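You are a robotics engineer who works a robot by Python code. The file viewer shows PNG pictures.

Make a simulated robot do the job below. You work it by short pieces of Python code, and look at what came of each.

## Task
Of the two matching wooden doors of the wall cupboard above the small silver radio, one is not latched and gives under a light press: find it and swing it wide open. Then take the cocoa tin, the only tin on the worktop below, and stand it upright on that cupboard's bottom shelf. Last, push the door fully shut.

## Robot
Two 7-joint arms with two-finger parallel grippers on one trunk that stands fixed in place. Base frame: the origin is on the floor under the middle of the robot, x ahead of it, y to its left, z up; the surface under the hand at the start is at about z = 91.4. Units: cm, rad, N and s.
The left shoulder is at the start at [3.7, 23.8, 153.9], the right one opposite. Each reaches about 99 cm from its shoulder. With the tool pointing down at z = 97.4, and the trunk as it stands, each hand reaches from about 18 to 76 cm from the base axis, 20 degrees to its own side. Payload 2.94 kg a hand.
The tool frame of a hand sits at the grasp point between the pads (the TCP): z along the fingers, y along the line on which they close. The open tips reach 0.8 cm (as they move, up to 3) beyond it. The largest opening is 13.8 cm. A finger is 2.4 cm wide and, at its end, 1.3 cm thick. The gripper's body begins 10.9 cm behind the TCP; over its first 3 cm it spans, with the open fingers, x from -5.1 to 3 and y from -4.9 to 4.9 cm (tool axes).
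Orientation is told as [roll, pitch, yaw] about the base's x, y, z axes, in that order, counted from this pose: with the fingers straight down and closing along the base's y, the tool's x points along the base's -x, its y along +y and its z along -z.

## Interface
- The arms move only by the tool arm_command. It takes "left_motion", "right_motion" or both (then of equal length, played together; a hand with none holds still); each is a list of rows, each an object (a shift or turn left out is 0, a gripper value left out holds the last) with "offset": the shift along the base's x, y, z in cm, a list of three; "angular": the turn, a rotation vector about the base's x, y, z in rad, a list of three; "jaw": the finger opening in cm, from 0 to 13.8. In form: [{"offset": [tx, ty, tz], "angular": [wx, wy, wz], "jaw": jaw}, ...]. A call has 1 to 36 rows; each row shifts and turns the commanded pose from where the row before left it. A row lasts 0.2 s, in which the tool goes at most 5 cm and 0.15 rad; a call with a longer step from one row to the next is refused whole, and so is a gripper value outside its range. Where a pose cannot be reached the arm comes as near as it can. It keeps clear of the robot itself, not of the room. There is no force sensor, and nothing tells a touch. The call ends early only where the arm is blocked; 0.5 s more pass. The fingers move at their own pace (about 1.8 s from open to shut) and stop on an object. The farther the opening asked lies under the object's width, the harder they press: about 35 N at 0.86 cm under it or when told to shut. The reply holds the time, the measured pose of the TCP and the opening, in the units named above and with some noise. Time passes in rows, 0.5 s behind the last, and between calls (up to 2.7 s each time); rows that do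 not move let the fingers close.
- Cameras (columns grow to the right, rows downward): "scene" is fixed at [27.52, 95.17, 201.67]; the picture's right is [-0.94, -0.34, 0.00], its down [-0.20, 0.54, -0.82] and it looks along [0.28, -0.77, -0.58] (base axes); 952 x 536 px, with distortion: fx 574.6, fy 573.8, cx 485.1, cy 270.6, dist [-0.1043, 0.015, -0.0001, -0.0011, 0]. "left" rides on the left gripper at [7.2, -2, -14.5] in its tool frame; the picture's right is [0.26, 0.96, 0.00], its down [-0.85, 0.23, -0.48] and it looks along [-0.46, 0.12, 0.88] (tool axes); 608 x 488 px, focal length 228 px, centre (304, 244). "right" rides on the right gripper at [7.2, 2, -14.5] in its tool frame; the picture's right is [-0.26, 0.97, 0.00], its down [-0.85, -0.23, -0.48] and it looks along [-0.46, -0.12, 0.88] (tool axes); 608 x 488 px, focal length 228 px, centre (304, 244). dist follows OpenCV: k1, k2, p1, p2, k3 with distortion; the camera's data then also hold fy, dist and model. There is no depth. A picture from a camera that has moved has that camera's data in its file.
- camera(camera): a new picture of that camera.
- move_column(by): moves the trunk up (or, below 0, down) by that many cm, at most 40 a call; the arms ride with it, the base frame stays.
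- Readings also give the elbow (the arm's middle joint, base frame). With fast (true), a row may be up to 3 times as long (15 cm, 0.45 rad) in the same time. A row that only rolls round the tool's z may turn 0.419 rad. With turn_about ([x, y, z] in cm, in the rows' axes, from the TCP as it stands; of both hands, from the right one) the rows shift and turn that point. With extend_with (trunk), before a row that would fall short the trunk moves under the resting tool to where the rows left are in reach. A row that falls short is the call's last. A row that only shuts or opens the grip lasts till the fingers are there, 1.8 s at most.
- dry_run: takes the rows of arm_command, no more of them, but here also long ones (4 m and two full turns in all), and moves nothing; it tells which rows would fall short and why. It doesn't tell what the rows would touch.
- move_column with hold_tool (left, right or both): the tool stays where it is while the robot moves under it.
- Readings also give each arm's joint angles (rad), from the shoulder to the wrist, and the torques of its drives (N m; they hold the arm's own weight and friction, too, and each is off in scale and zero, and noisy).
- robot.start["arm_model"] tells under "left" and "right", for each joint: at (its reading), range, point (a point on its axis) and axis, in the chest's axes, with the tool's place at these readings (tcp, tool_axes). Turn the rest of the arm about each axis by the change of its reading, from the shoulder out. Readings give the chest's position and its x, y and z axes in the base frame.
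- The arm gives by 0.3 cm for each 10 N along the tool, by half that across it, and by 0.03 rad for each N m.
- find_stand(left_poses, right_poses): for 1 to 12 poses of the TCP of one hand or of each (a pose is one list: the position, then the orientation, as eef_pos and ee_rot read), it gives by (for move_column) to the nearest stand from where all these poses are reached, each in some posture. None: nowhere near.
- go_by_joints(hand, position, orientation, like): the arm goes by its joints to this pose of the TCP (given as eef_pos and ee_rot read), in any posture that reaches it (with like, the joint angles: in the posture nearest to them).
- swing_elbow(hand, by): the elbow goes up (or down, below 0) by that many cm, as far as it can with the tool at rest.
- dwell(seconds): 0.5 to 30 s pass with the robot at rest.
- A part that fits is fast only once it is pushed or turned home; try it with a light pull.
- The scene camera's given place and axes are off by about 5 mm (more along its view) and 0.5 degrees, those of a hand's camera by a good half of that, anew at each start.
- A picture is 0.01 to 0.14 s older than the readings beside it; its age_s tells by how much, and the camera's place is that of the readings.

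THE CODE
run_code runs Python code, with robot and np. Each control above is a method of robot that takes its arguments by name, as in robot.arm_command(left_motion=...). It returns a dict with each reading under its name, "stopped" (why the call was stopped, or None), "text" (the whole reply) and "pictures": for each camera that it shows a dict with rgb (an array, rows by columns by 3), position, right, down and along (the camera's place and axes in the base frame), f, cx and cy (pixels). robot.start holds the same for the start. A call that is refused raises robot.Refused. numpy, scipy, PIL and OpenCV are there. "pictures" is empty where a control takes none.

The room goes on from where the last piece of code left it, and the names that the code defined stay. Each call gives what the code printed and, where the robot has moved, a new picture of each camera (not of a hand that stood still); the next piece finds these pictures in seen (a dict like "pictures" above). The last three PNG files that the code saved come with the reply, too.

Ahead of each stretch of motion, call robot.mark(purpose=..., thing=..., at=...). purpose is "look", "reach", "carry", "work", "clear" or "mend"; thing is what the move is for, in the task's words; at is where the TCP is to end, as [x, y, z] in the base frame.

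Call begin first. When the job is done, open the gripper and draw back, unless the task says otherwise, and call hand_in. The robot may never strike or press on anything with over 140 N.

Request:
begin()

```text
The code runs in /workdir/runs/start0.
time: 0.0
left_eef_pos: [49.84, 43.68, 168.75]
left_ee_rot: [0.0, -0.001, 0.001]
left_opening: 13.8
left_joint angles: [2.306, 0.244, 1.649, 1.311, 0.944, 2.011, 1.887]
left_joint torques: [29.57, 1.35, -10.47, -3.22, 1.12, -0.13, 0.2]
left_elbow: [31.75, 17.4, 178.07]
right_eef_pos: [43.1, -3.66, 170.3]
right_ee_rot: [0.001, 0.001, -0.001]
right_opening: 13.82
right_joint angles: [2.48, 0.819, -1.796, 1.197, -0.672, 1.848, -2.293]
right_joint torques: [18.28, 5.41, 5.84, -6.19, 1.03, 0.21, -0.03]
right_elbow: [24.53, -31.29, 184.13]
trunk travel left (down, up): [-67.5, 5.9]
chest position: [0.07, 0.09, 150.41]
chest axes: [[1.0, 0.0, -0.0012], [0.0, 1.0, -0.0001], [0.0012, 0.0001, 1.0]]
at 0 s; pictures: scene, right, left
```

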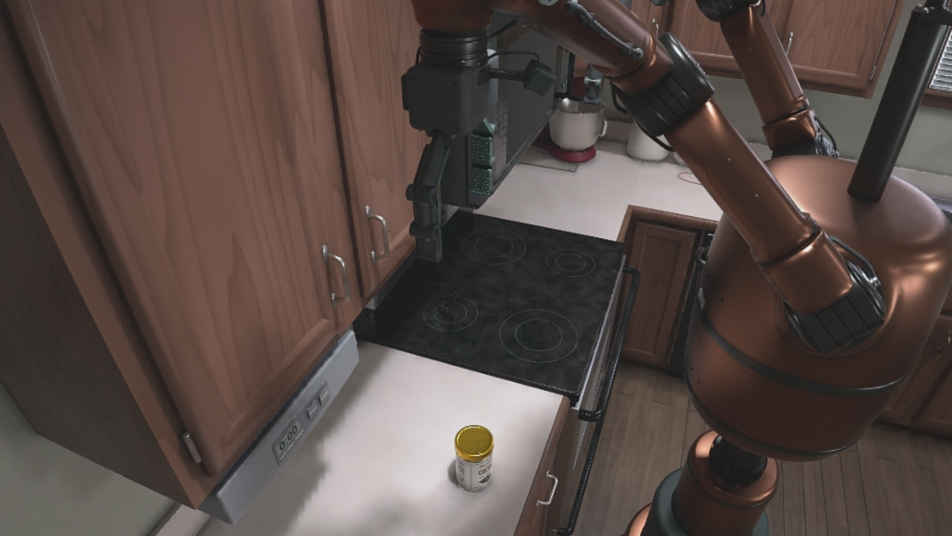

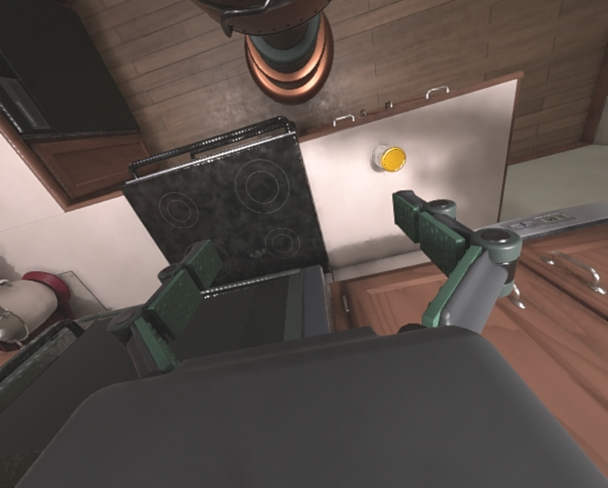

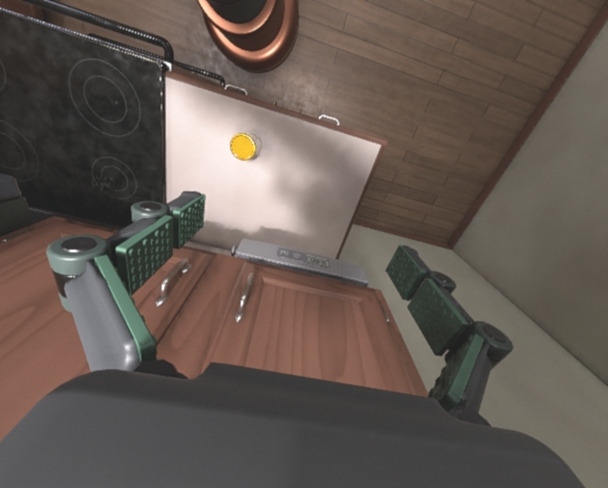

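```python
import numpy as np, cv2, json
from PIL import Image
s=robot.start
print(s.keys())
print(json.dumps(s['arm_model'],default=lambda o: np.array(o).tolist()))
for k,p in s['pictures'].items():
    print(k,{a:(b if a!='rgb' else b.shape) for a,b in p.items()})
    Image.fromarray(p['rgb']).resize((p['rgb'].shape[1]*2,p['rgb'].shape[0]*2),Image.LANCZOS).save(f'{k}0.png')
```

```text
dict_keys(['stopped', 'text', 'time', 'left_eef_pos', 'left_ee_rot', 'left_opening', 'left_joint angles', 'left_joint torques', 'left_elbow', 'right_eef_pos', 'right_ee_rot', 'right_opening', 'right_joint angles', 'right_joint torques', 'right_elbow', 'trunk travel left (down, up)', 'chest position', 'chest axes', 'pictures', 'arm_model'])
{"left": {"at": [2.30575, 0.24435, 1.64864, 1.31092, 0.94352, 2.00992, 1.88653], "range": [[-1.15192, 2.96706], [-0.40143, 2.56563], [-2.56563, 2.56563], [0.03491, 2.51327], [-2.86234, 2.86234], [-2.00713, 2.00713], [-3.00197, 3.00197]], "point": [[1.96, 17.48, 0.01], [3.58, 23.79, 3.5], [11.89, 20.97, 10.5], [31.6, 17.42, 27.71], [36.89, 25.39, 34.1], [49.71, 43.58, 44.12], [49.71, 43.58, 38.62]], "axis": [[0.0001, -0.9553, -0.2956], [-0.6708, -0.2193, 0.7085], [-0.7405, 0.2511, -0.6234], [-0.6656, -0.1454, 0.732], [-0.2804, -0.8603, -0.4258], [-0.9506, 0.3104, -0.001], [-0.0011, -0.0004, 1.0]], "slides": [false, false, false, false, false, false, false], "tcp": [49.73, 43.58, 18.42], "tool_axes": [[-1.0, -0.0001, -0.0011], [-0.0001, 1.0, 0.0004], [0.0011, 0.0004, -1.0]]}, "right": {"at": [2.47924, 0.81891, -1.79647, 1.19642, -0.67265, 1.84865, -2.29249], "range": [[-1.15192, 2.96706], [-0.40143, 2.56563], [-2.56563, 2.56563], [0.03491, 2.51327], [-2.86234, 2.86234], [-2.00713, 2.00713], [-3.00197, 3.00197]], "point": [[1.96, -17.51, 0.01], [3.3, -23.75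, 3.74], [9.3, -26.8, 12.74], [24.79, -31.12, 33.67], [32.85, -24.98, 39.11], [42.89, -3.71, 45.62], [42.9, -3.7, 40.12]], "axis": [[-0.0001, -0.9554, 0.2954], [0.7887, -0.1817, -0.5873], [0.5338, -0.2715, 0.8009], [-0.7005, 0.3885, 0.5986], [0.6361, 0.7203, 0.2768], [-0.7495, 0.662, -0.0002], [0.0019, 0.0019, -1.0]], "slides": [false, false, false, false, false, false, false], "tcp": [42.93, -3.67, 19.92], "tool_axes": [[-1.0, 0.0017, -0.0019], [0.0017, 1.0, 0.0019], [0.0019, 0.0019, -1.0]]}}
scene {'position': array([ 27.52,  95.17, 201.67]), 'right': array([-0.9402, -0.3406,  0.    ]), 'down': array([-0.1973,  0.5447, -0.8151]), 'along': array([ 0.2776, -0.7664, -0.5793]), 'f': 574.6, 'cx': 485.1, 'cy': 270.6, 'fy': 573.8, 'dist': array([-1.043e-01,  1.500e-02, -1.000e-04, -1.100e-03,  0.000e+00]), 'model': 'radial', 'age_s': 0.111, 'rgb': (536, 952, 3)}
right {'position': array([ 36.  ,  -1.69, 184.68]), 'right': array([0.2639, 0.9645, 0.001 ]), 'down': array([ 0.8478, -0.2324,  0.4767]), 'along': array([ 0.4601, -0.125 , -0.879 ]), 'f': 228.1, 'cx': 304.0, 'cy': 244.0, 'age_s': 0.029, 'rgb': (488, 608, 3)}
left {'position': array([ 42.69,  41.64, 183.37]), 'right': array([-2.623e-01,  9.650e-01, -1.000e-04]), 'down': array([0.8484, 0.2306, 0.4764]), 'along': array([ 0.4597,  0.1249, -0.8793]), 'f': 228.1, 'cx': 304.0, 'cy': 244.0, 'age_s': 0.052, 'rgb': (488, 608, 3)}
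at 0 s; pictures: scene0.png, right0.png, left0.png
```

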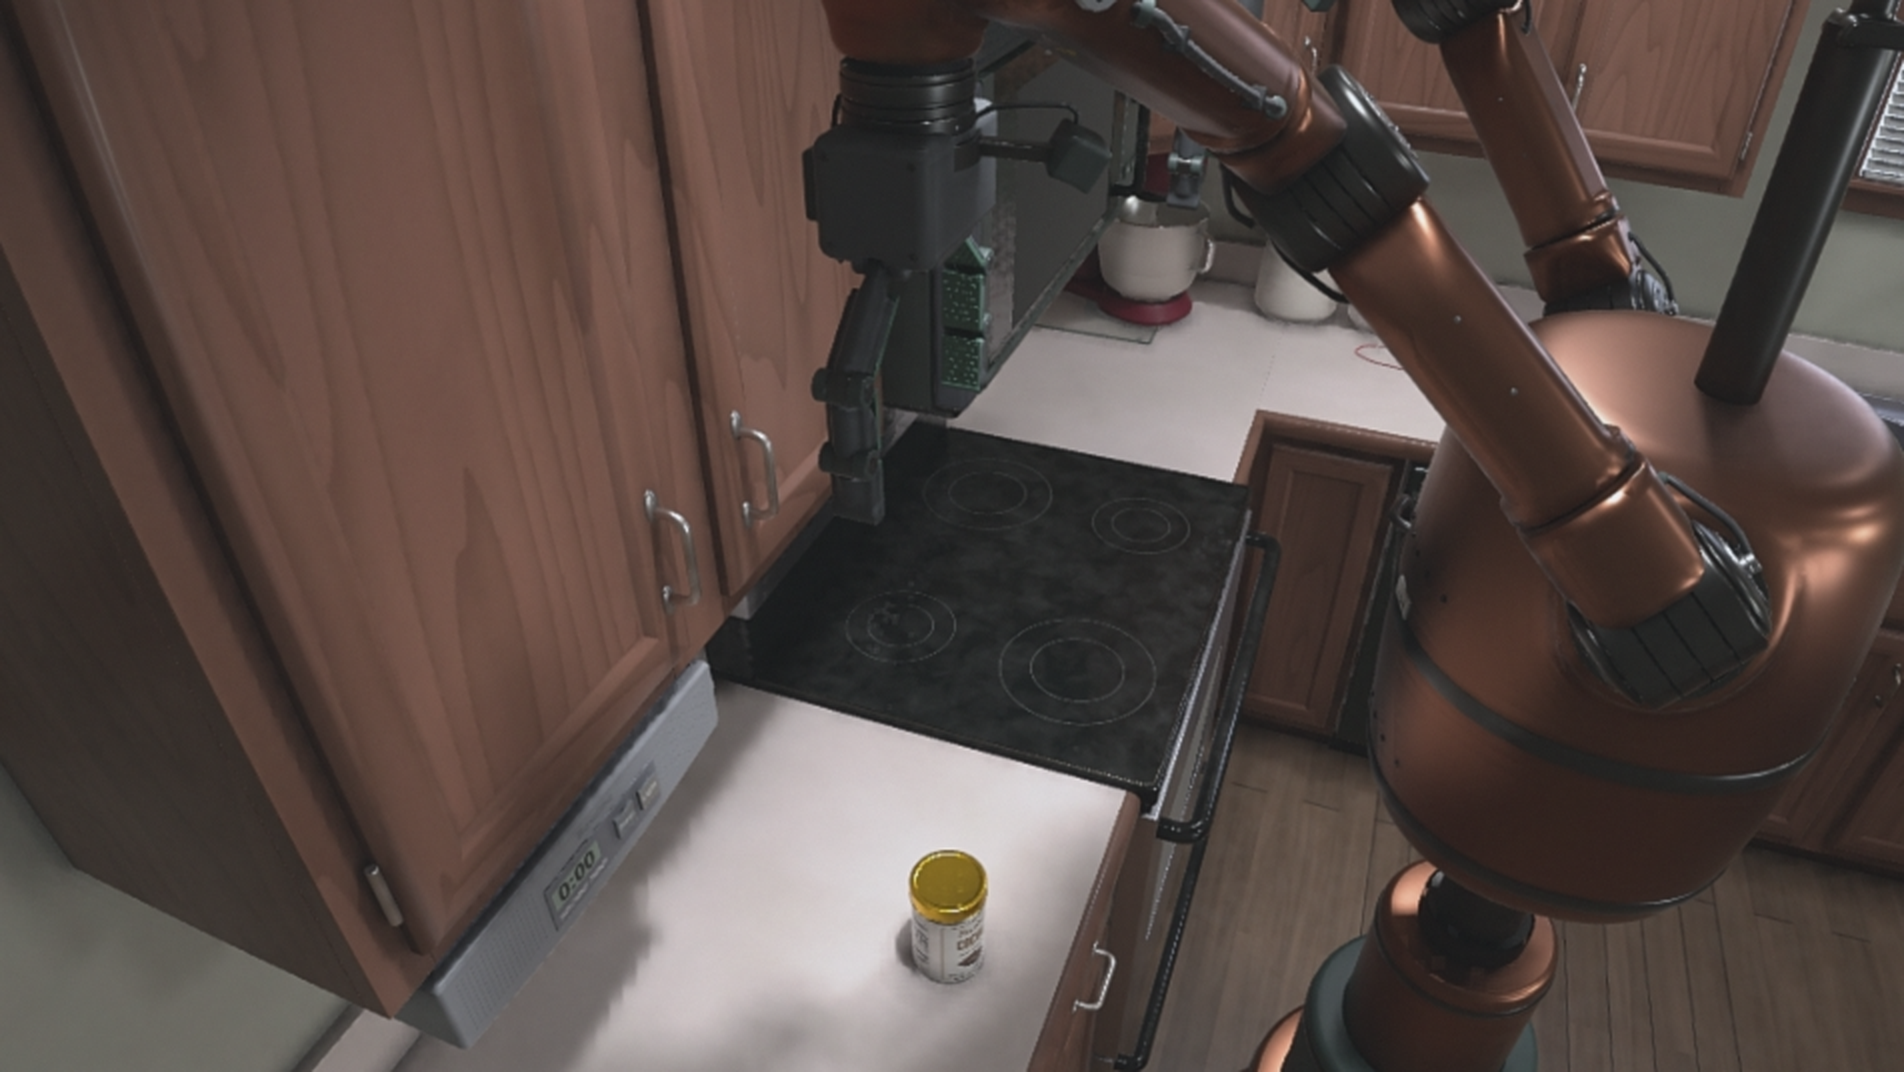

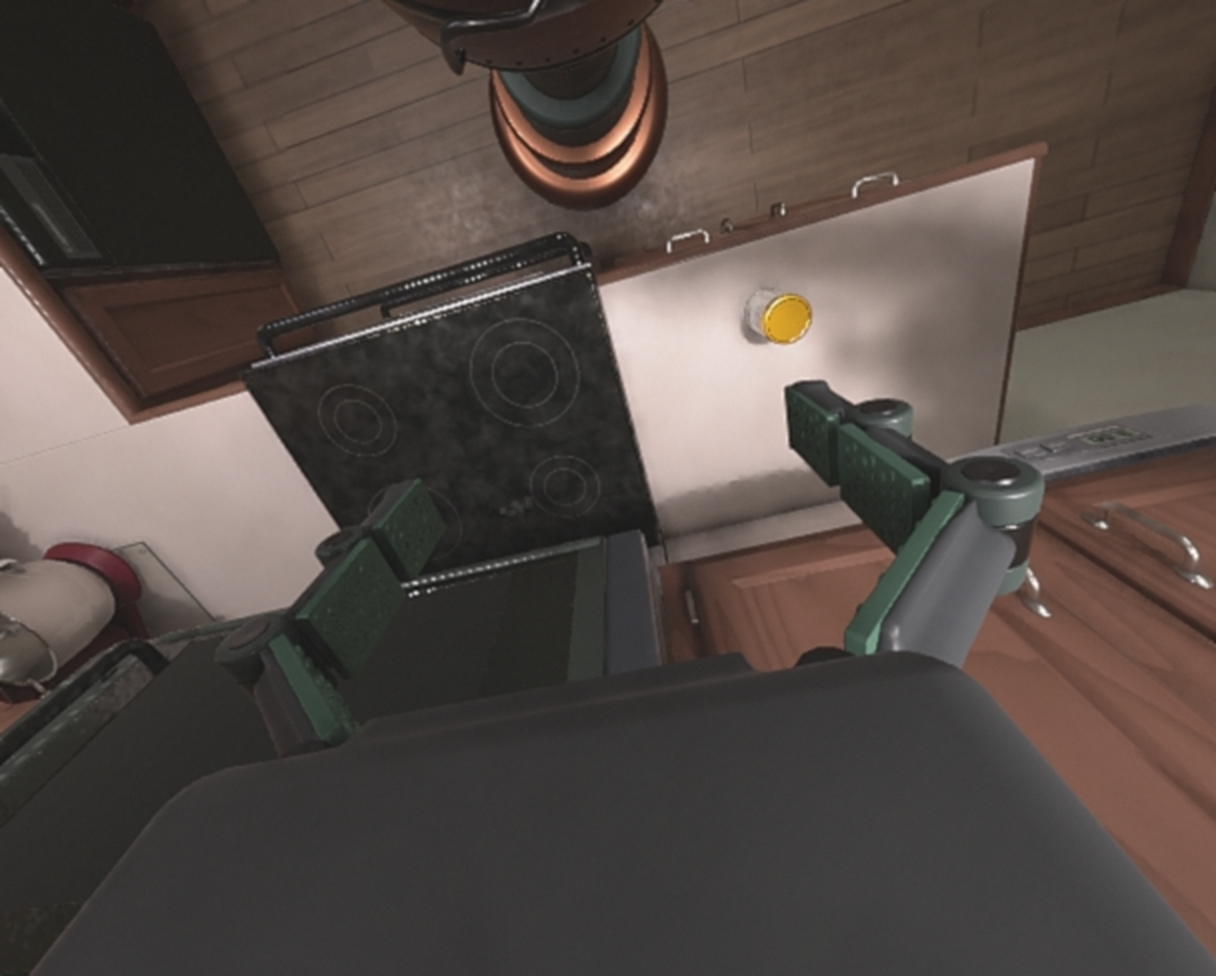

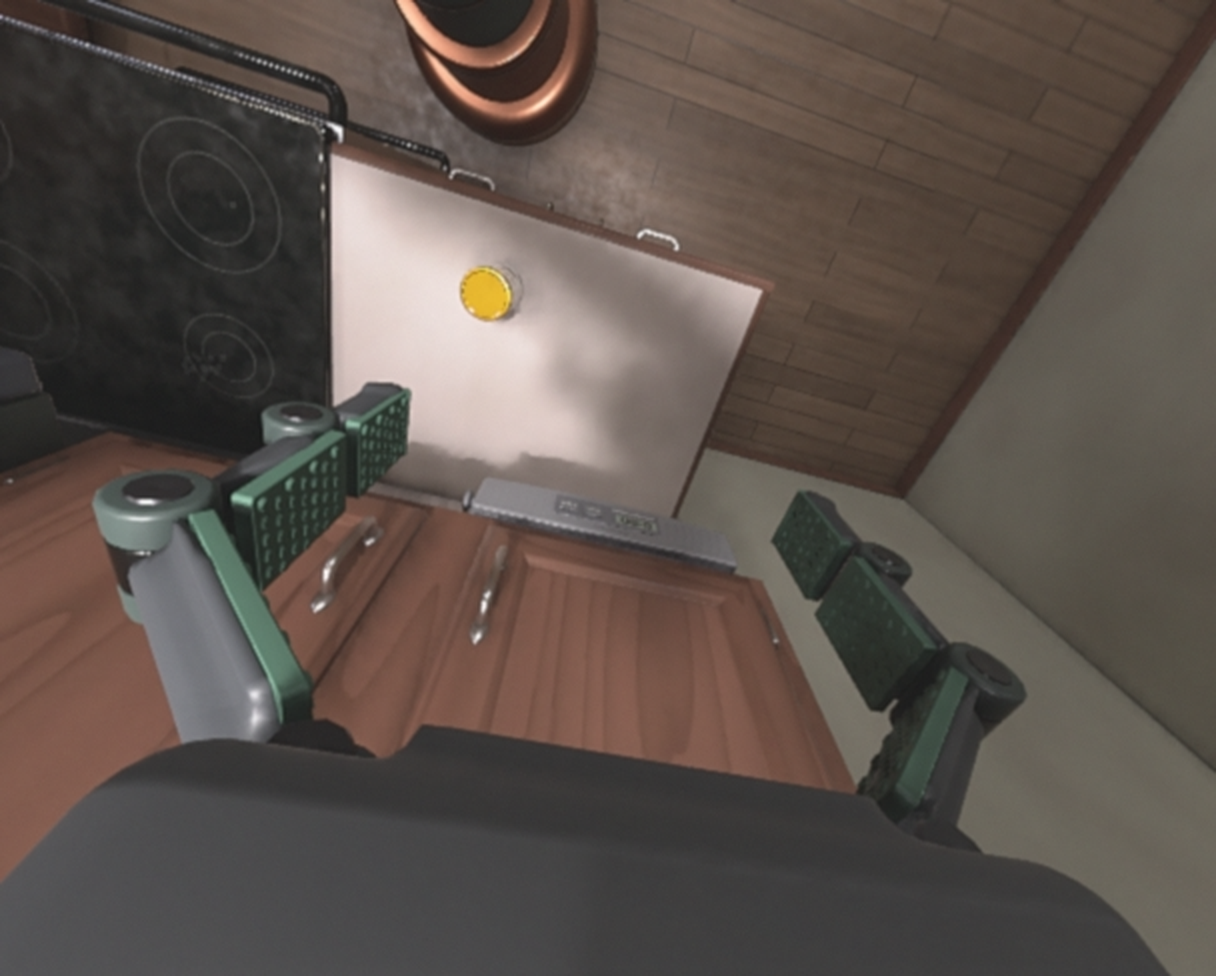

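```python
from scipy.spatial.transform import Rotation as Rot
def ray(p,u,v):
    if 'dist' in p and p.get('dist') is not None:
        K=np.array([[p['f'],0,p['cx']],[0,p.get('fy',p['f']),p['cy']],[0,0,1]])
        x,y=cv2.undistortPointsIter(np.array([[[u,v]]],float),K,np.array(p['dist'],float),None,None,(cv2.TERM_CRITERIA_COUNT|cv2.TERM_CRITERIA_EPS,50,1e-9))[0,0]
    else:
        x=(u-p['cx'])/p['f'];y=(v-p['cy'])/p['f']
    d=np.array(p['right'])*x+np.array(p['down'])*y+np.array(p['along'])
    return np.array(p['position'],float),d/np.linalg.norm(d)
def proj(p,X):
    X=np.atleast_2d(np.array(X,float))-np.array(p['position'])
    c=np.stack([X@p['right'],X@p['down'],X@p['along']],1)
    x=c[:,0]/c[:,2];y=c[:,1]/c[:,2]
    if p.get('dist') is not None:
        k1,k2,p1,p2,k3=p['dist'];r2=x*x+y*y
        f=1+k1*r2+k2*r2*r2+k3*r2**3
        x,y=x*f+2*p1*x*y+p2*(r2+2*x*x),y*f+p1*(r2+2*y*y)+2*p2*x*y
    return np.stack([p['cx']+p['f']*x,p['cy']+p.get('fy',p['f'])*y],1)
def tri(obs):
    A=np.zeros((3,3));b=np.zeros(3);R=[]
    for p,u,v in obs:
        o,d=ray(p,u,v);M=np.eye(3)-np.outer(d,d);A+=M;b+=M@o;R.append((M,o))
    X=np.linalg.solve(A,b)
    return X.round(2),[round(float(np.linalg.norm(M@(X-o))),2) for M,o in R]
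def hit(p,u,v,ax,val):
    o,d=ray(p,u,v);return (o+d*(val-o[ax])/d[ax]).round(2)
def crop(p,x0,y0,x1,y1,k,name,grid=10,gain=1.0,pts=None):
    im=p['rgb'][y0:y1,x0:x1]
    im=cv2.resize(im,None,fx=k,fy=k,interpolation=cv2.INTER_CUBIC)
    im=np.clip(im.astype(float)*gain,0,255).astype(np.uint8).copy()
    for x in range((x0//grid+1)*grid,x1,grid):
        X=int((x-x0+0.5)*k);cv2.line(im,(X,0),(X,8),(0,255,255),1);cv2.putText(im,str(x),(X-12,20),0,0.38,(0,255,255),1)
    for y in range((y0//grid+1)*grid,y1,grid):
        Y=int((y-y0+0.5)*k);cv2.line(im,(0,Y),(8,Y),(0,255,255),1);cv2.putText(im,str(y),(10,Y+4),0,0.38,(0,255,255),1)
    if pts is not None:
        for u,v in proj(p,pts):
            if abs(u)<5000 and abs(v)<5000: cv2.circle(im,(int((u-x0+.5)*k),int((v-y0+.5)*k)),2,(0,255,0),-1)
    Image.fromarray(im).save(name)
P0=s['pictures'];S0,L0,R0=P0['scene'],P0['left'],P0['right']
crop(S0,290,180,450,350,6,'a.png',gain=1.4)
crop(L0,130,230,410,350,5,'b.png',gain=1.4)
crop(R0,480,200,608,330,7,'c.png',gain=1.4)
h=lambda u,v:(u/2-.25,v/2-.25)
print('Lh top',tri([(S0,*h(650,503)),(L0,*h(478,635)),(R0,*h(1195,578))]))
print('Lh bot',tri([(S0,*h(668,600)),(L0,*h(503,553)),(R0,*h(1097,520))]))
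print('Rh top',tri([(S0,*h(735,422)),(L0,*h(320,603)),(R0,*h(1038,607))]))
print('Rh bot',tri([(S0,*h(748,515)),(L0,*h(372,533))]))
print('tin',tri([(S0,*h(948,880)),(L0,*h(486,293)),(R0,*h(787,318))]))
print('hinge L',tri([(S0,*h(385,895)),(L0,*h(773,628))]))
print('worktop corner',tri([(S0,*h(1128,793)),(L0,*h(331,153)),(R0,*h(599,286))]))
print('worktop corner2',tri([(L0,*h(763,290)),(R0,*h(1035,158))]))
```

```text
Lh top (array([ 72.63,  38.51, 155.87]), [0.37, 0.48, 0.74])
Lh bot (array([ 72.2 ,  38.52, 146.81]), [0.75, 0.55, 0.23])
Rh top (array([ 72.37,  26.27, 156.07]), [0.44, 0.33, 0.72])
Rh bot (array([ 72.22,  26.37, 147.46]), [0.22, 0.22])
tin (array([ 55.14,  24.37, 104.05]), [0.58, 0.32, 0.35])
hinge L (array([ 73.56,  68.45, 147.21]), [0.07, 0.07])
worktop corner (array([42.55, -5.28, 91.81]), [0.13, 0.23, 0.12])
worktop corner2 (array([43.03, 72.02, 89.31]), [0.19, 0.19])
at 0 s; pictures: a.png, b.png, c.png
```

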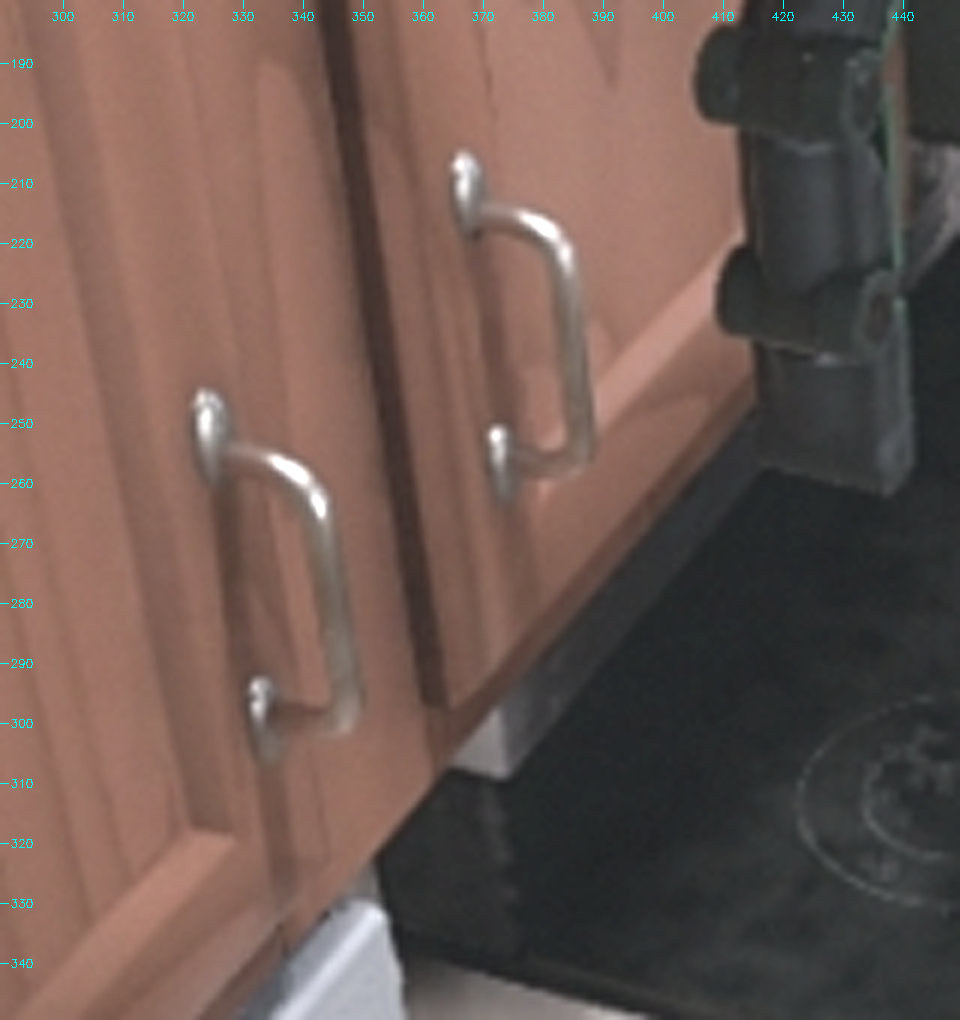

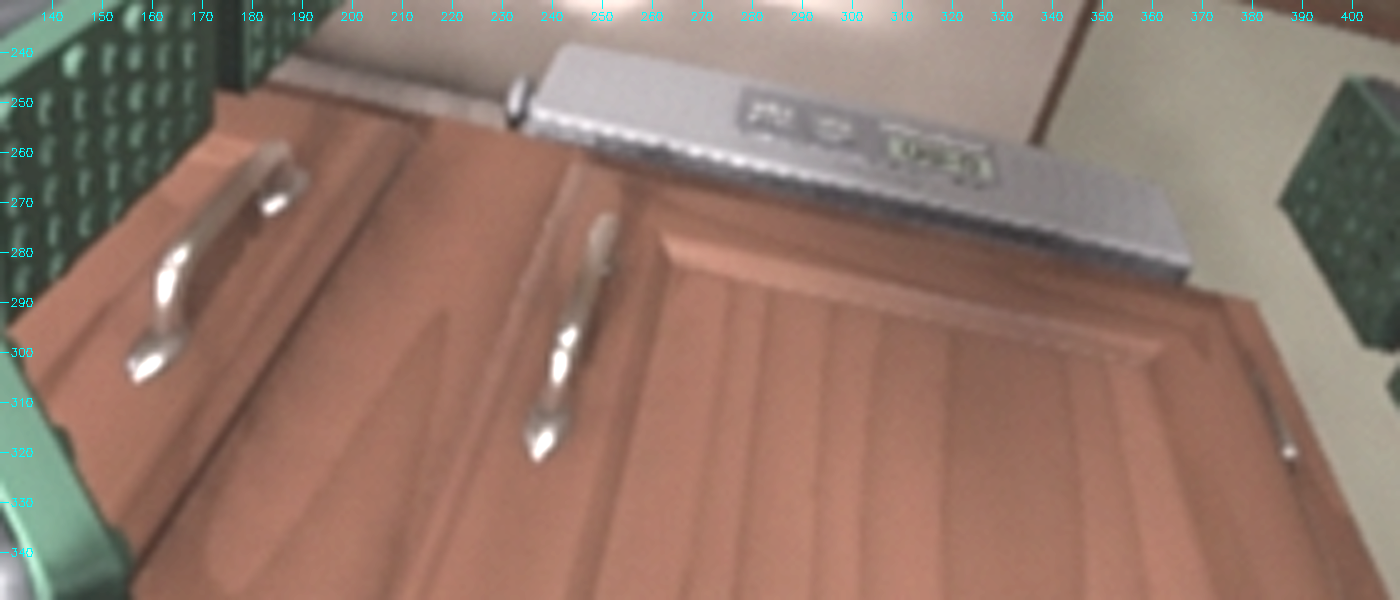

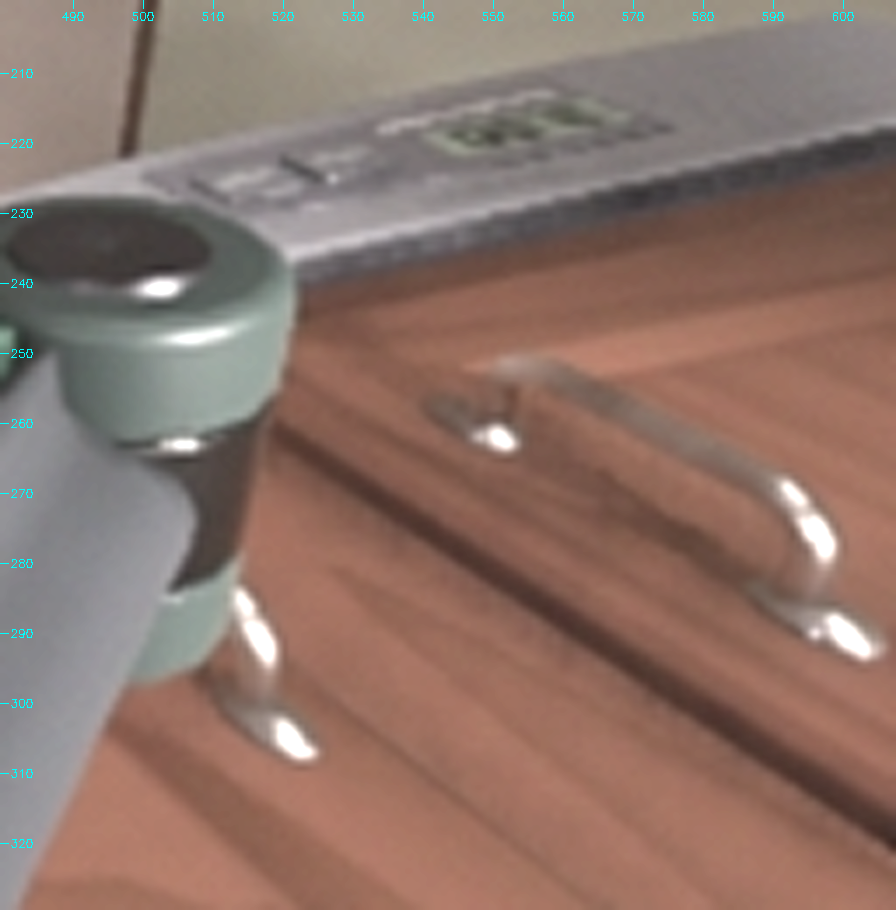

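```python
for nm,o in {'L tip':[(S0,324.0,244.8),(L0,237.2,321.8),(R0,605,292.5)],'R tip':[(S0,366.6,204.8),(L0,156.3,305.7),(R0,524.5,307.3)]}.items():
    print(nm,tri(o),tri(o[:2]),tri(o[1:]),tri([o[0],o[2]]))
for nm,uv in {'L top foot':(325,253),'L bot foot':(333.3,298.5),'L bar top':(343,265),'L bar bot':(347,296),'L bend':(345,299)}.items():
    print(nm,hit(S0,*uv,1,38.5))
for nm,uv in {'R top foot':(367.7,213.5),'R bot foot':(373,256.5),'R bar top':(383.7,225),'R bar bot':(386.5,253)}.items():
    print(nm,hit(S0,*uv,1,26.3))
for x in (72.4,74.3):
  print(x,'R door corner',hit(S0,364.5,297,0,x),'L door corner',hit(S0,337,333,0,x),'stile',hit(S0,360,297,0,x),hit(S0,363,308,0,x),'L door hinge corner',hit(S0,213,478,0,x),'cab corner',hit(S0,195,508,0,x))
print('R hinge',hit(R0,*h(690,607),0,73.5))
crop(S0,140,300,380,536,5,'a.png',gain=1.5)
crop(R0,290,240,420,345,8,'b.png',gain=1.7)
crop(S0,430,410,520,500,8,'c.png',gain=1.1)
```

```text
L tip (array([ 72.53,  38.51, 156.96]), [0.42, 0.46, 0.77]) (array([ 72.3 ,  38.81, 157.67]), [0.0, 0.0]) (array([ 72.79,  38.75, 156.5 ]), [0.56, 0.56]) (array([ 72.38,  38.28, 156.82]), [0.56, 0.56])
R tip (array([ 72.29,  26.33, 157.15]), [0.49, 0.3, 0.74]) (array([ 72.2 ,  26.63, 157.73]), [0.11, 0.11]) (array([ 72.31,  26.41, 156.83]), [0.5, 0.5]) (array([ 72.16,  26.23, 157.08]), [0.61, 0.61])
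L top foot [ 72.65  38.5  156.  ]
L bot foot [ 72.74  38.5  147.61]
L bar top [ 69.86  38.5  154.55]
L bar bot [ 70.12  38.5  148.8 ]
L bend [ 70.58  38.5  148.1 ]
R top foot [ 72.49  26.3  156.02]
R bot foot [ 72.57  26.3  147.67]
R bar top [ 69.77  26.3  154.41]
R bar bot [ 69.86  26.3  148.99]
72.4 R door corner [ 72.4   30.78 142.33] L door corner [ 72.4   39.68 141.66] stile [ 72.4   32.05 143.26] [ 72.4   31.71 140.65] L door hinge corner [ 72.4   68.54 141.96] cab corner [ 72.4   72.3  140.89]
74.3 R door corner [ 74.3   28.06 139.82] L door corner [ 74.3   37.34 139.12] stile [ 74.3   29.38 140.79] [ 74.3   29.02 138.07] L door hinge corner [ 74.3   67.42 139.43] cab corner [ 74.3   71.33 138.32]
R hinge [ 73.5   -2.36 145.76]
at 0 s; pictures: a.png, b.png, c.png
```

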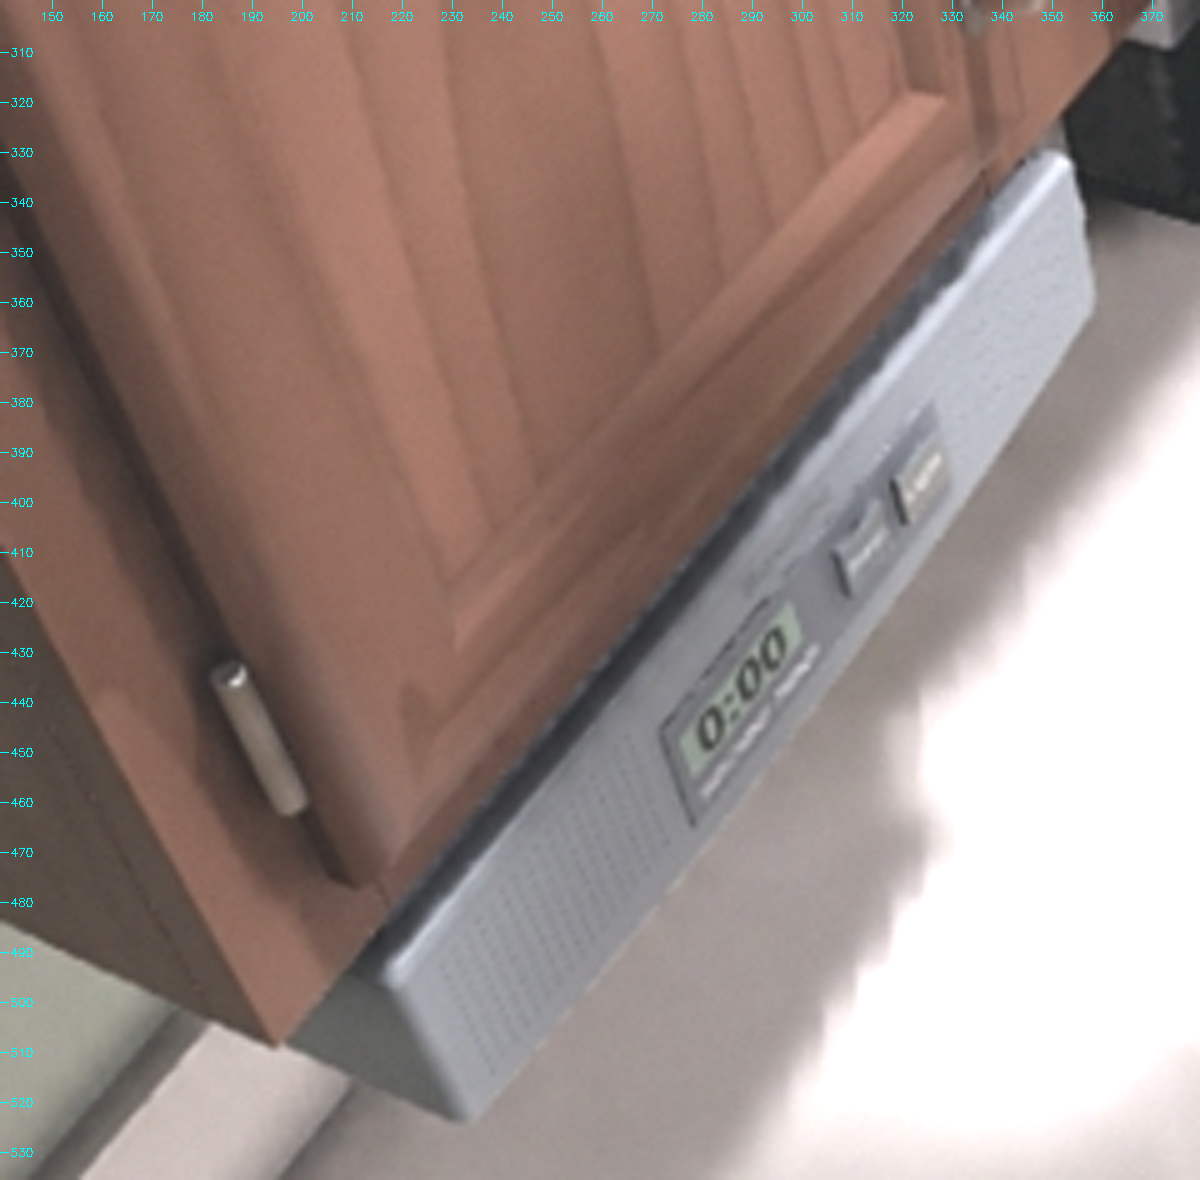

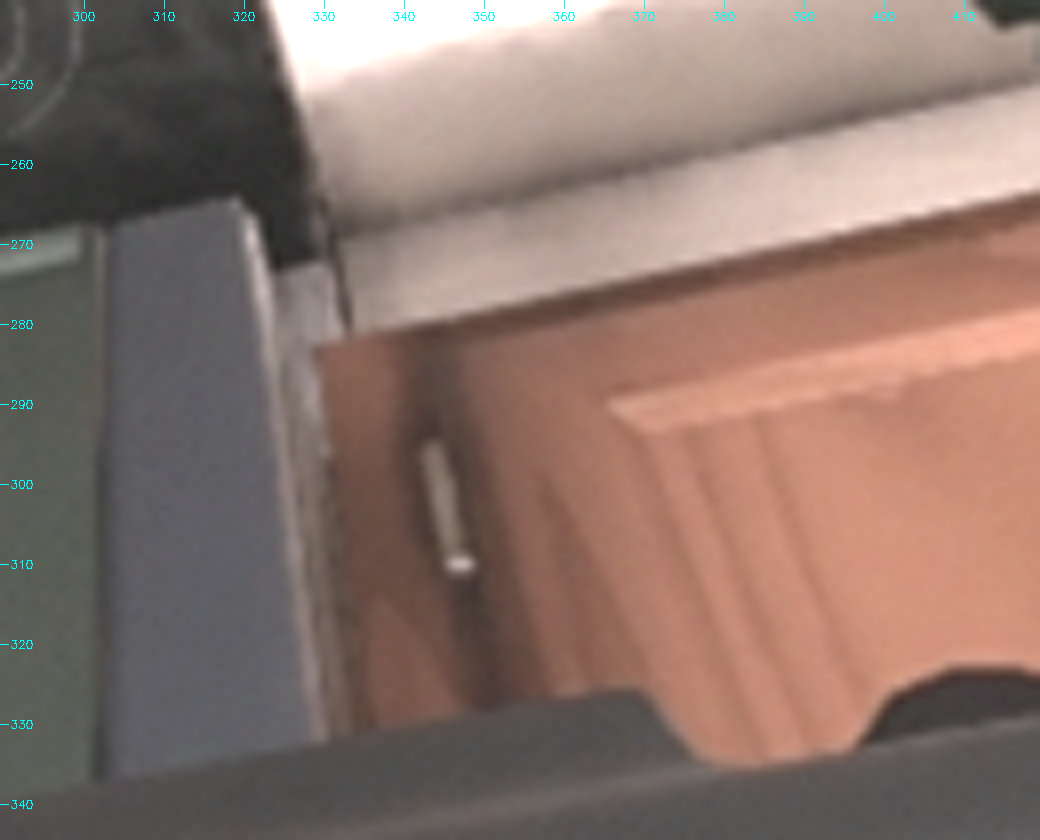

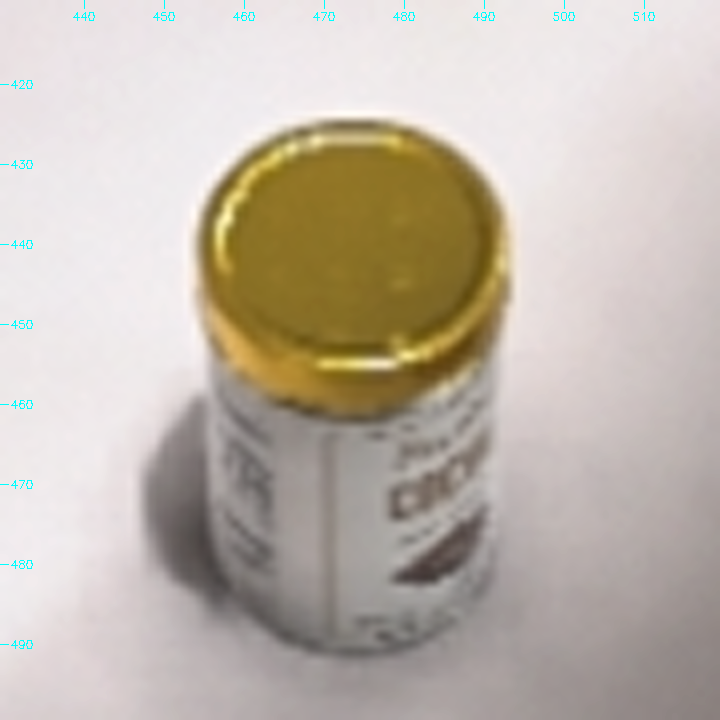

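```python
from scipy.spatial.transform import Slerp
from scipy.optimize import least_squares
AM=s['arm_model']
R_0=np.diag([-1.,1,-1])
def Rtool(rpy): return Rot.from_euler('xyz',rpy).as_matrix()@R_0
def rpy_of(R): return Rot.from_matrix(R@R_0.T).as_euler('xyz')
def fk(hand,q,chest=None):
    m=AM[hand];R=np.eye(3);t=np.zeros(3);pts=[]
    for i in range(7):
        a=np.array(m['axis'][i]);a=a/np.linalg.norm(a);p=np.array(m['point'][i])
        pts.append(R@p+t)
        Ri=Rot.from_rotvec(a*(q[i]-m['at'][i])).as_matrix()
        t=R@(p-Ri@p)+t;R=R@Ri
    c=np.array(chest if chest is not None else s['chest position'])
    return R@np.array(m['tcp'])+t+c,R@np.array(m['tool_axes']).T,np.array(pts)+c
def ik(hand,pos,R,q0,w=0.02,chest=None):
    rg=np.array(AM[hand]['range'])
    def f(q):
        p,Rr,_=fk(hand,q,chest)
        return np.r_[(p-pos)/10,Rot.from_matrix(Rr@R.T).as_rotvec()*3,w*(q-q0)]
    r=least_squares(f,np.clip(q0,rg[:,0]+1e-3,rg[:,1]-1e-3),bounds=(rg[:,0],rg[:,1]))
    return r.x,np.linalg.norm(r.fun[:6])
def Rh(yaw,down=0,camup=False):
    # fingers level, heading yaw (deg), tipped down by 'down' deg
    R=Rot.from_euler('z',yaw,degrees=True).as_matrix()@Rot.from_euler('y',-90+down,degrees=True).as_matrix()@R_0
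    return R@np.diag([-1.,-1,1]) if camup else R
def rows_from(p0,R0_,poses):
    rows=[];p=np.array(p0,float);R=R0_
    for ps in poses:
        r={'offset':(np.array(ps[0])-p).tolist(),'angular':Rot.from_matrix(ps[1]@R.T).as_rotvec().tolist()}
        if len(ps)>2 and ps[2] is not None: r['jaw']=float(ps[2])
        rows.append(r);p=np.array(ps[0],float);R=ps[1]
    return rows
from scipy.interpolate import CubicSpline, PchipInterpolator
from scipy.spatial.transform import RotationSpline
def path(way,n,ts=None,jaw=None,ease=True):
    P=np.array([w[0] for w in way],float);Rs=Rot.from_matrix(np.array([w[1] for w in way]))
    if ts is None:
        d=[max(np.linalg.norm(P[i+1]-P[i])/5,(Rs[i+1]*Rs[i].inv()).magnitude()/.15,1e-3) for i in range(len(P)-1)]
        ts=np.r_[0,np.cumsum(d)]
    ts=np.array(ts,float)/ts[-1]
    u=np.arange(1,n+1)/n
    if ease:
        a=0.2;v=1/(1-a)
        u=np.where(u<a,v*u*u/(2*a),np.where(u>1-a,1-v*(1-u)**2/(2*a),v*(u-a/2)))
    u=np.clip(u,0,1)
    pp=PchipInterpolator(ts,P)(u);rr=Slerp(ts,Rs)(u).as_matrix()
    return [(pp[i],rr[i],jaw) for i in range(n)]
def maxstep(rows): return max(np.linalg.norm(r['offset']) for r in rows).round(2),max(np.linalg.norm(r['angular']) for r in rows).round(3)
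def sim(hand,q,poses,every=2,chest=None):
    q=np.array(q,float)
    for i,ps in enumerate(poses):
        q,e=ik(hand,np.array(ps[0]),ps[1],q,chest=chest)
        if i%every==0 or i==len(poses)-1:
            pts=fk(hand,q,chest)[2];print(i,np.round(ps[0],0),q.round(2),'elb',pts[3].round(0),'wr',pts[5].round(0),round(e,3))
    return q
st=s
def cur(hand): return np.array(st[hand+'_eef_pos'],float),Rtool(st[hand+'_ee_rot'])
p,R=cur('right')
way=[(p,R),([52,2,154],Rh(8,45)),([60,20,151.8],Rh(3,5)),([64,26.3,151.8],Rh(0))]
poses=path(way,18,jaw=3.0)
rows=rows_from(p,R,poses);print(maxstep(rows))
q=sim('right',st['right_joint angles'],poses)
def door_pose(th,r0,R_,hinge):
    Rz=Rot.from_euler('z',th,degrees=True).as_matrix()
    return hinge+Rz@(np.array(r0)-hinge),Rz@R_
HR=np.array([73.3,-2.5,0])
op=[door_pose(t,[68.5,26.3,151.8],Rh(0),HR) for t in range(0,111,10)]
q2=sim('right',q,op,1)
d=robot.dry_run(right_motion=rows+rows_from(*poses[-1][:2],op));print(d)
print('microwave corner',tri([(S0,478,207),(R0,319,264.5)]))
```

```text
(np.float64(3.9), np.float64(0.12))
0 [ 43.  -4. 170.] [ 2.48  0.83 -1.8   1.22 -0.68  1.83 -2.29] elb [ 25. -31. 184.] wr [ 43.  -4. 196.] 0.0
2 [ 45.  -3. 166.] [ 2.47  0.88 -1.79  1.39 -0.78  1.65 -2.25] elb [ 24. -33. 184.] wr [ 41.  -4. 191.] 0.0
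4 [ 47.  -2. 160.] [ 2.46  0.93 -1.8   1.63 -0.99  1.36 -2.13] elb [ 24. -35. 183.] wr [ 38.  -3. 184.] 0.0
6 [ 50.   0. 156.] [ 2.47  0.9  -1.84  1.8  -1.25  1.12 -1.93] elb [ 24. -34. 184.] wr [ 35.  -2. 177.] 0.0
8 [ 53.   3. 154.] [ 2.5   0.8  -1.88  1.89 -1.57  1.   -1.63] elb [ 25. -30. 184.] wr [ 34.   0. 171.] 0.0
10 [ 55.   8. 153.] [ 2.52  0.57 -1.89  1.87 -1.88  1.06 -1.25] elb [ 26. -22. 184.] wr [ 33.   6. 165.] 0.0
12 [ 58.  15. 152.] [ 2.51  0.28 -1.9   1.71 -2.09  1.21 -1.  ] elb [ 26. -12. 181.] wr [ 33.  14. 158.] 0.0
14 [ 61.  22. 152.] [ 2.46  0.04 -1.94  1.43 -2.19  1.3  -0.96] elb [ 27.  -4. 176.] wr [ 36.  21. 153.] 0.0
16 [ 64.  26. 152.] [ 2.4  -0.08 -1.95  1.2  -2.2   1.3  -1.04] elb [ 27.  -1. 172.] wr [ 38.  26. 152.] 0.0
17 [ 64.  26. 152.] [ 2.39 -0.1  -1.95  1.16 -2.2   1.3  -1.05] elb [ 27.  -0. 171.] wr [ 38.  26. 152.] 0.0
0 [ 68.  26. 152.] [ 2.32 -0.11 -1.98  1.02 -2.23  1.21 -1.12] elb [ 29.  -0. 169.] wr [ 43.  26. 152.] 0.0
1 [ 64.  25. 152.] [ 2.41  0.02 -1.96  1.4  -2.36  1.2  -0.91] elb [ 28.  -4. 175.] wr [ 38.  21. 152.] 0.0
2 [ 59.  23. 152.] [ 2.46  0.16 -1.95  1.72 -2.53  1.22 -0.74] elb [ 27.  -8. 178.] wr [ 35.  14. 152.] 0.0
3 [ 55.  20. 152.] [ 2.48  0.29 -1.96  2.   -2.74  1.24 -0.62] elb [ 27. -12. 181.] wr [ 32.   7. 152.] 0.0
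4 [ 51.  16. 152.] [ 2.97 -0.13 -2.34  2.19 -2.86  1.23  0.26] elb [ 10.   3. 180.] wr [ 30.   1. 151.] 0.134
5 [ 48.  12. 152.] [ 2.97 -0.4  -2.44  2.32 -2.86  1.62  0.57] elb [ 10.   9. 172.] wr [ 29.  -5. 146.] 0.557
6 [ 46.   8. 152.] [ 2.97 -0.4  -2.41  2.49 -2.86  1.83  0.61] elb [  9.   9. 172.] wr [ 25.  -9. 146.] 0.928
7 [ 45.   3. 152.] [ 2.9  -0.4  -2.43  2.51 -2.86  1.96  0.62] elb [ 11.   9. 172.] wr [ 25. -10. 145.] 1.443
8 [ 44.  -2. 152.] [ 2.87 -0.4  -2.48  2.51 -2.86  2.01  0.66] elb [ 12.   9. 171.] wr [ 25. -11. 145.] 2.063
9 [ 44.  -7. 152.] [ 2.86 -0.4  -2.53  2.51 -2.86  2.01  0.72] elb [ 13.   8. 171.] wr [ 26. -12. 146.] 2.732
10 [ 46. -12. 152.] [ 2.85 -0.4  -2.57  2.51 -2.86  2.01  0.79] elb [ 13.   8. 171.] wr [ 26. -13. 147.] 3.41
11 [ 48. -17. 152.] [ 2.86 -0.4  -2.57  2.51 -2.86  2.01  0.83] elb [ 13.   8. 172.] wr [ 26. -13. 147.] 4.092
{'stopped': None, 'text': 'right hand would fall short: row 23, 24, 25, 26, 27, 28, 29, 30 (row 23: joint 1, 5 at its end (1 is at the shoulder); short by 1.4 cm and 0.052 rad; another posture of the arm reaches the last pose; with extend_with the robot looks for a place from which the rows are in reach)', 'right hand would fall short': 'row 23, 24, 25, 26, 27, 28, 29, 30 (row 23: joint 1, 5 at its end (1 is at the shoulder); short by 1.4 cm and 0.052 rad; another posture of the arm reaches the last pose; with extend_with the robot looks for a place from which the rows are in reach)', 'pictures': {}}
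microwave corner (array([ 65.36,  -6.01, 141.26]), [0.51, 0.51])
at 0 s; pictures: scene
```

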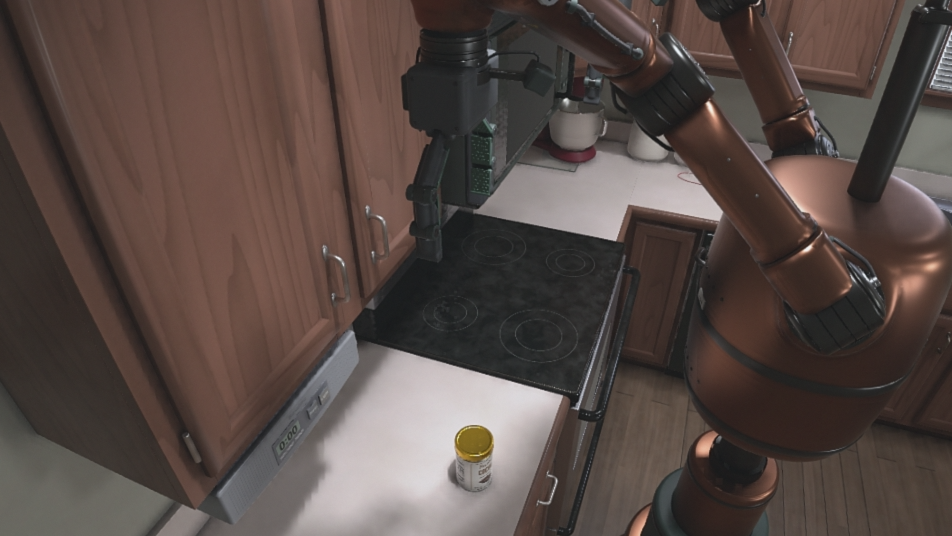

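```python
rng=np.random.default_rng(0)
def allik(hand,pos,R,n=60,chest=None):
    rg=np.array(AM[hand]['range']);out=[]
    for i in range(n):
        q0=rng.uniform(rg[:,0],rg[:,1])
        q,e=ik(hand,np.array(pos),R,q0,w=0.001,chest=chest)
        if e<0.01: out.append(q)
    return out
def margin(hand,q):
    rg=np.array(AM[hand]['range']);return np.minimum(q-rg[:,0],rg[:,1]-q).min()
for cu in (False,True):
  for th in (0,50,95):
    ps=door_pose(th,[68.5,26.3,151.8],Rh(0,0,cu),HR)
    sol=allik('right',*ps,n=40)
    sol=[q for q in sol if margin('right',q)>0.08]
    sol.sort(key=lambda q:(q[5]>0,fk('right',q)[2][3][2]))
    print('camup',cu,'th',th)
    for q in sol[::max(1,len(sol)//7)]: print('  ',q.round(2),fk('right',q)[2][3].round(0))
```

```text
camup False th 0
   [ 1.44 -0.14 -1.15  1.12 -0.29 -1.48  1.5 ] [ 37.  -7. 144.]
   [ 1.63 -0.04 -1.41  1.19  0.01 -1.54  1.72] [ 38.  -9. 151.]
   [ 1.66 -0.03 -1.45  1.2   0.05 -1.54  1.76] [ 38.  -9. 152.]
   [ 1.76  0.   -1.58  1.24  0.2  -1.53  1.87] [ 38.  -9. 155.]
   [ 1.97  0.02 -1.81  1.29  0.46 -1.48  2.09] [ 37.  -7. 162.]
   [ 2.04  0.01 -1.9   1.31  0.54 -1.44  2.16] [ 36.  -6. 164.]
   [ 2.07  0.01 -1.93  1.31  0.57 -1.43  2.18] [ 35.  -6. 165.]
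   [ 2.34 -0.1  -2.23  1.36  0.88 -1.22  2.43] [ 29.  -1. 170.]
   [ 1.23 -0.3  -0.55  1.32  2.45  1.36 -2.24] [ 33.  -5. 138.]
   [ 2.03 -0.01 -1.55  1.1  -2.69  1.43 -1.36] [ 35.  -6. 164.]
   [ 2.3  -0.11 -1.96  1.03 -2.26  1.23 -1.13] [ 29.  -1. 169.]
camup False th 50
   [ 0.5  -0.15 -0.59  2.41  0.14 -1.27  0.13] [ 21. -16. 119.]
   [ 0.61  0.08 -0.69  2.41  0.12 -1.18  0.41] [ 26. -24. 121.]
   [ 0.7   0.25 -0.77  2.41  0.08 -1.12  0.63] [ 29. -29. 124.]
   [ 0.77  0.36 -0.84  2.4   0.05 -1.07  0.78] [ 31. -32. 127.]
   [ 0.95  0.58 -1.01  2.39 -0.05 -0.99  1.13] [ 35. -38. 134.]
   [ 1.13  0.73 -1.2   2.38 -0.16 -0.95  1.43] [ 36. -41. 142.]
   [ 1.21  0.78 -1.28  2.37 -0.2  -0.94  1.55] [ 37. -42. 145.]
   [ 1.38  0.85 -1.45  2.36 -0.28 -0.94  1.77] [ 37. -42. 151.]
   [ 1.93  0.87 -1.99  2.32 -0.48 -1.    2.39] [ 35. -38. 168.]
camup False th 95
   [ 0.68  0.04  0.55  2.17  1.85 -1.9  -0.26] [ 29. -25. 123.]
   [ 0.56  0.39  0.3   2.15  2.01 -1.52 -0.39] [ 25. -38. 123.]
   [ 0.53  0.59  0.18  2.14  2.12 -1.33 -0.49] [ 24. -44. 126.]
   [ 0.58  1.05 -0.13  2.09  2.52 -0.97 -0.83] [ 21. -55. 138.]
   [ 1.73  1.47 -1.72  1.92 -2.7  -0.96 -1.85] [ 21. -55. 165.]
   [ 0.57  0.94 -0.34  1.86 -0.65  1.06  2.01] [ 22. -52. 134.]
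   [ 0.76  1.29 -0.79  1.96 -0.14  0.87  1.56] [ 21. -58. 146.]
   [ 0.97  1.42 -1.1   2.02  0.11  0.85  1.33] [ 20. -58. 152.]
   [ 1.69  1.49 -1.99  2.11  0.52  0.93  0.91] [ 21. -56. 163.]
camup True th 0
   [ 1.29 -0.27 -0.9   1.06 -0.59 -1.38 -1.82] [ 34.  -5. 139.]
   [ 1.3  -0.26 -0.92  1.07 -0.56 -1.39 -1.8 ] [ 34.  -5. 139.]
   [ 1.34 -0.22 -0.99  1.08 -0.48 -1.42 -1.76] [ 35.  -6. 141.]
   [ 1.37 -0.2  -1.04  1.09 -0.43 -1.44 -1.72] [ 35.  -6. 141.]
   [ 1.38 -0.18 -1.06  1.1  -0.4  -1.45 -1.7 ] [ 36.  -7. 142.]
   [ 1.39 -0.18 -1.07  1.1  -0.39 -1.46 -1.7 ] [ 36.  -7. 142.]
   [ 2.04  0.01 -1.89  1.31  0.54 -1.44 -0.99] [ 36.  -7. 164.]
   [ 2.17 -0.02 -2.04  1.33  0.69 -1.36 -0.86] [ 33.  -5. 167.]
   [ 2.52 -0.22 -2.43  1.37  1.06 -1.03 -0.56] [ 24.   3. 171.]
   [ 1.29 -0.24 -0.62  1.31  2.53  1.41  0.98] [ 35.  -6. 140.]
   [ 2.56 -0.32 -2.44  0.97 -1.73  0.91  2.15] [ 21.   6. 170.]
camup True th 50
   [ 0.71  0.28 -0.78  2.4   0.07 -1.1  -2.48] [ 30. -30. 124.]
   [ 0.82  0.44 -0.89  2.4   0.02 -1.04 -2.24] [ 32. -34. 129.]
   [ 1.26  0.8  -1.33  2.37 -0.23 -0.94 -1.52] [ 37. -42. 147.]
   [ 1.36  0.84 -1.43  2.36 -0.27 -0.94 -1.39] [ 37. -42. 151.]
   [ 1.39  0.85 -1.46  2.36 -0.29 -0.94 -1.36] [ 37. -42. 152.]
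   [ 1.54  0.88 -1.61  2.35 -0.35 -0.94 -1.18] [ 37. -42. 157.]
   [ 1.65  0.89 -1.71  2.34 -0.39 -0.95 -1.06] [ 37. -41. 160.]
   [ 0.61  0.07 -0.27  2.28 -2.61  1.17  0.07] [ 27. -24. 121.]
camup True th 95
   [ 0.56  0.4   0.29  2.15  2.01 -1.51  2.75] [ 25. -38. 124.]
   [ 0.53  0.57  0.19  2.14  2.11 -1.34  2.66] [ 24. -44. 126.]
   [ 0.53  0.66  0.14  2.14  2.17 -1.27  2.62] [ 23. -46. 127.]
   [ 0.61  0.3   0.24  1.79 -1.25  1.64 -0.71] [ 27. -34. 123.]
   [ 0.55  0.73 -0.14  1.82 -0.88  1.22 -0.94] [ 24. -47. 129.]
   [ 0.57  0.91 -0.31  1.85 -0.68  1.08 -1.09] [ 23. -52. 133.]
   [ 1.29  1.49 -1.51  2.07  0.33  0.87 -2.03] [ 20. -58. 158.]
   [ 1.55  1.5  -1.81  2.1   0.45  0.91 -2.16] [ 21. -57. 161.]
   [-1.02  2.45  0.65  2.01  0.8   1.12 -2.39] [ 20. -51. 169.]
   [-1.01  2.45  0.65  2.01  0.8   1.13 -2.4 ] [ 20. -51. 169.]
at 0 s; pictures: none, as the robot has not moved
```

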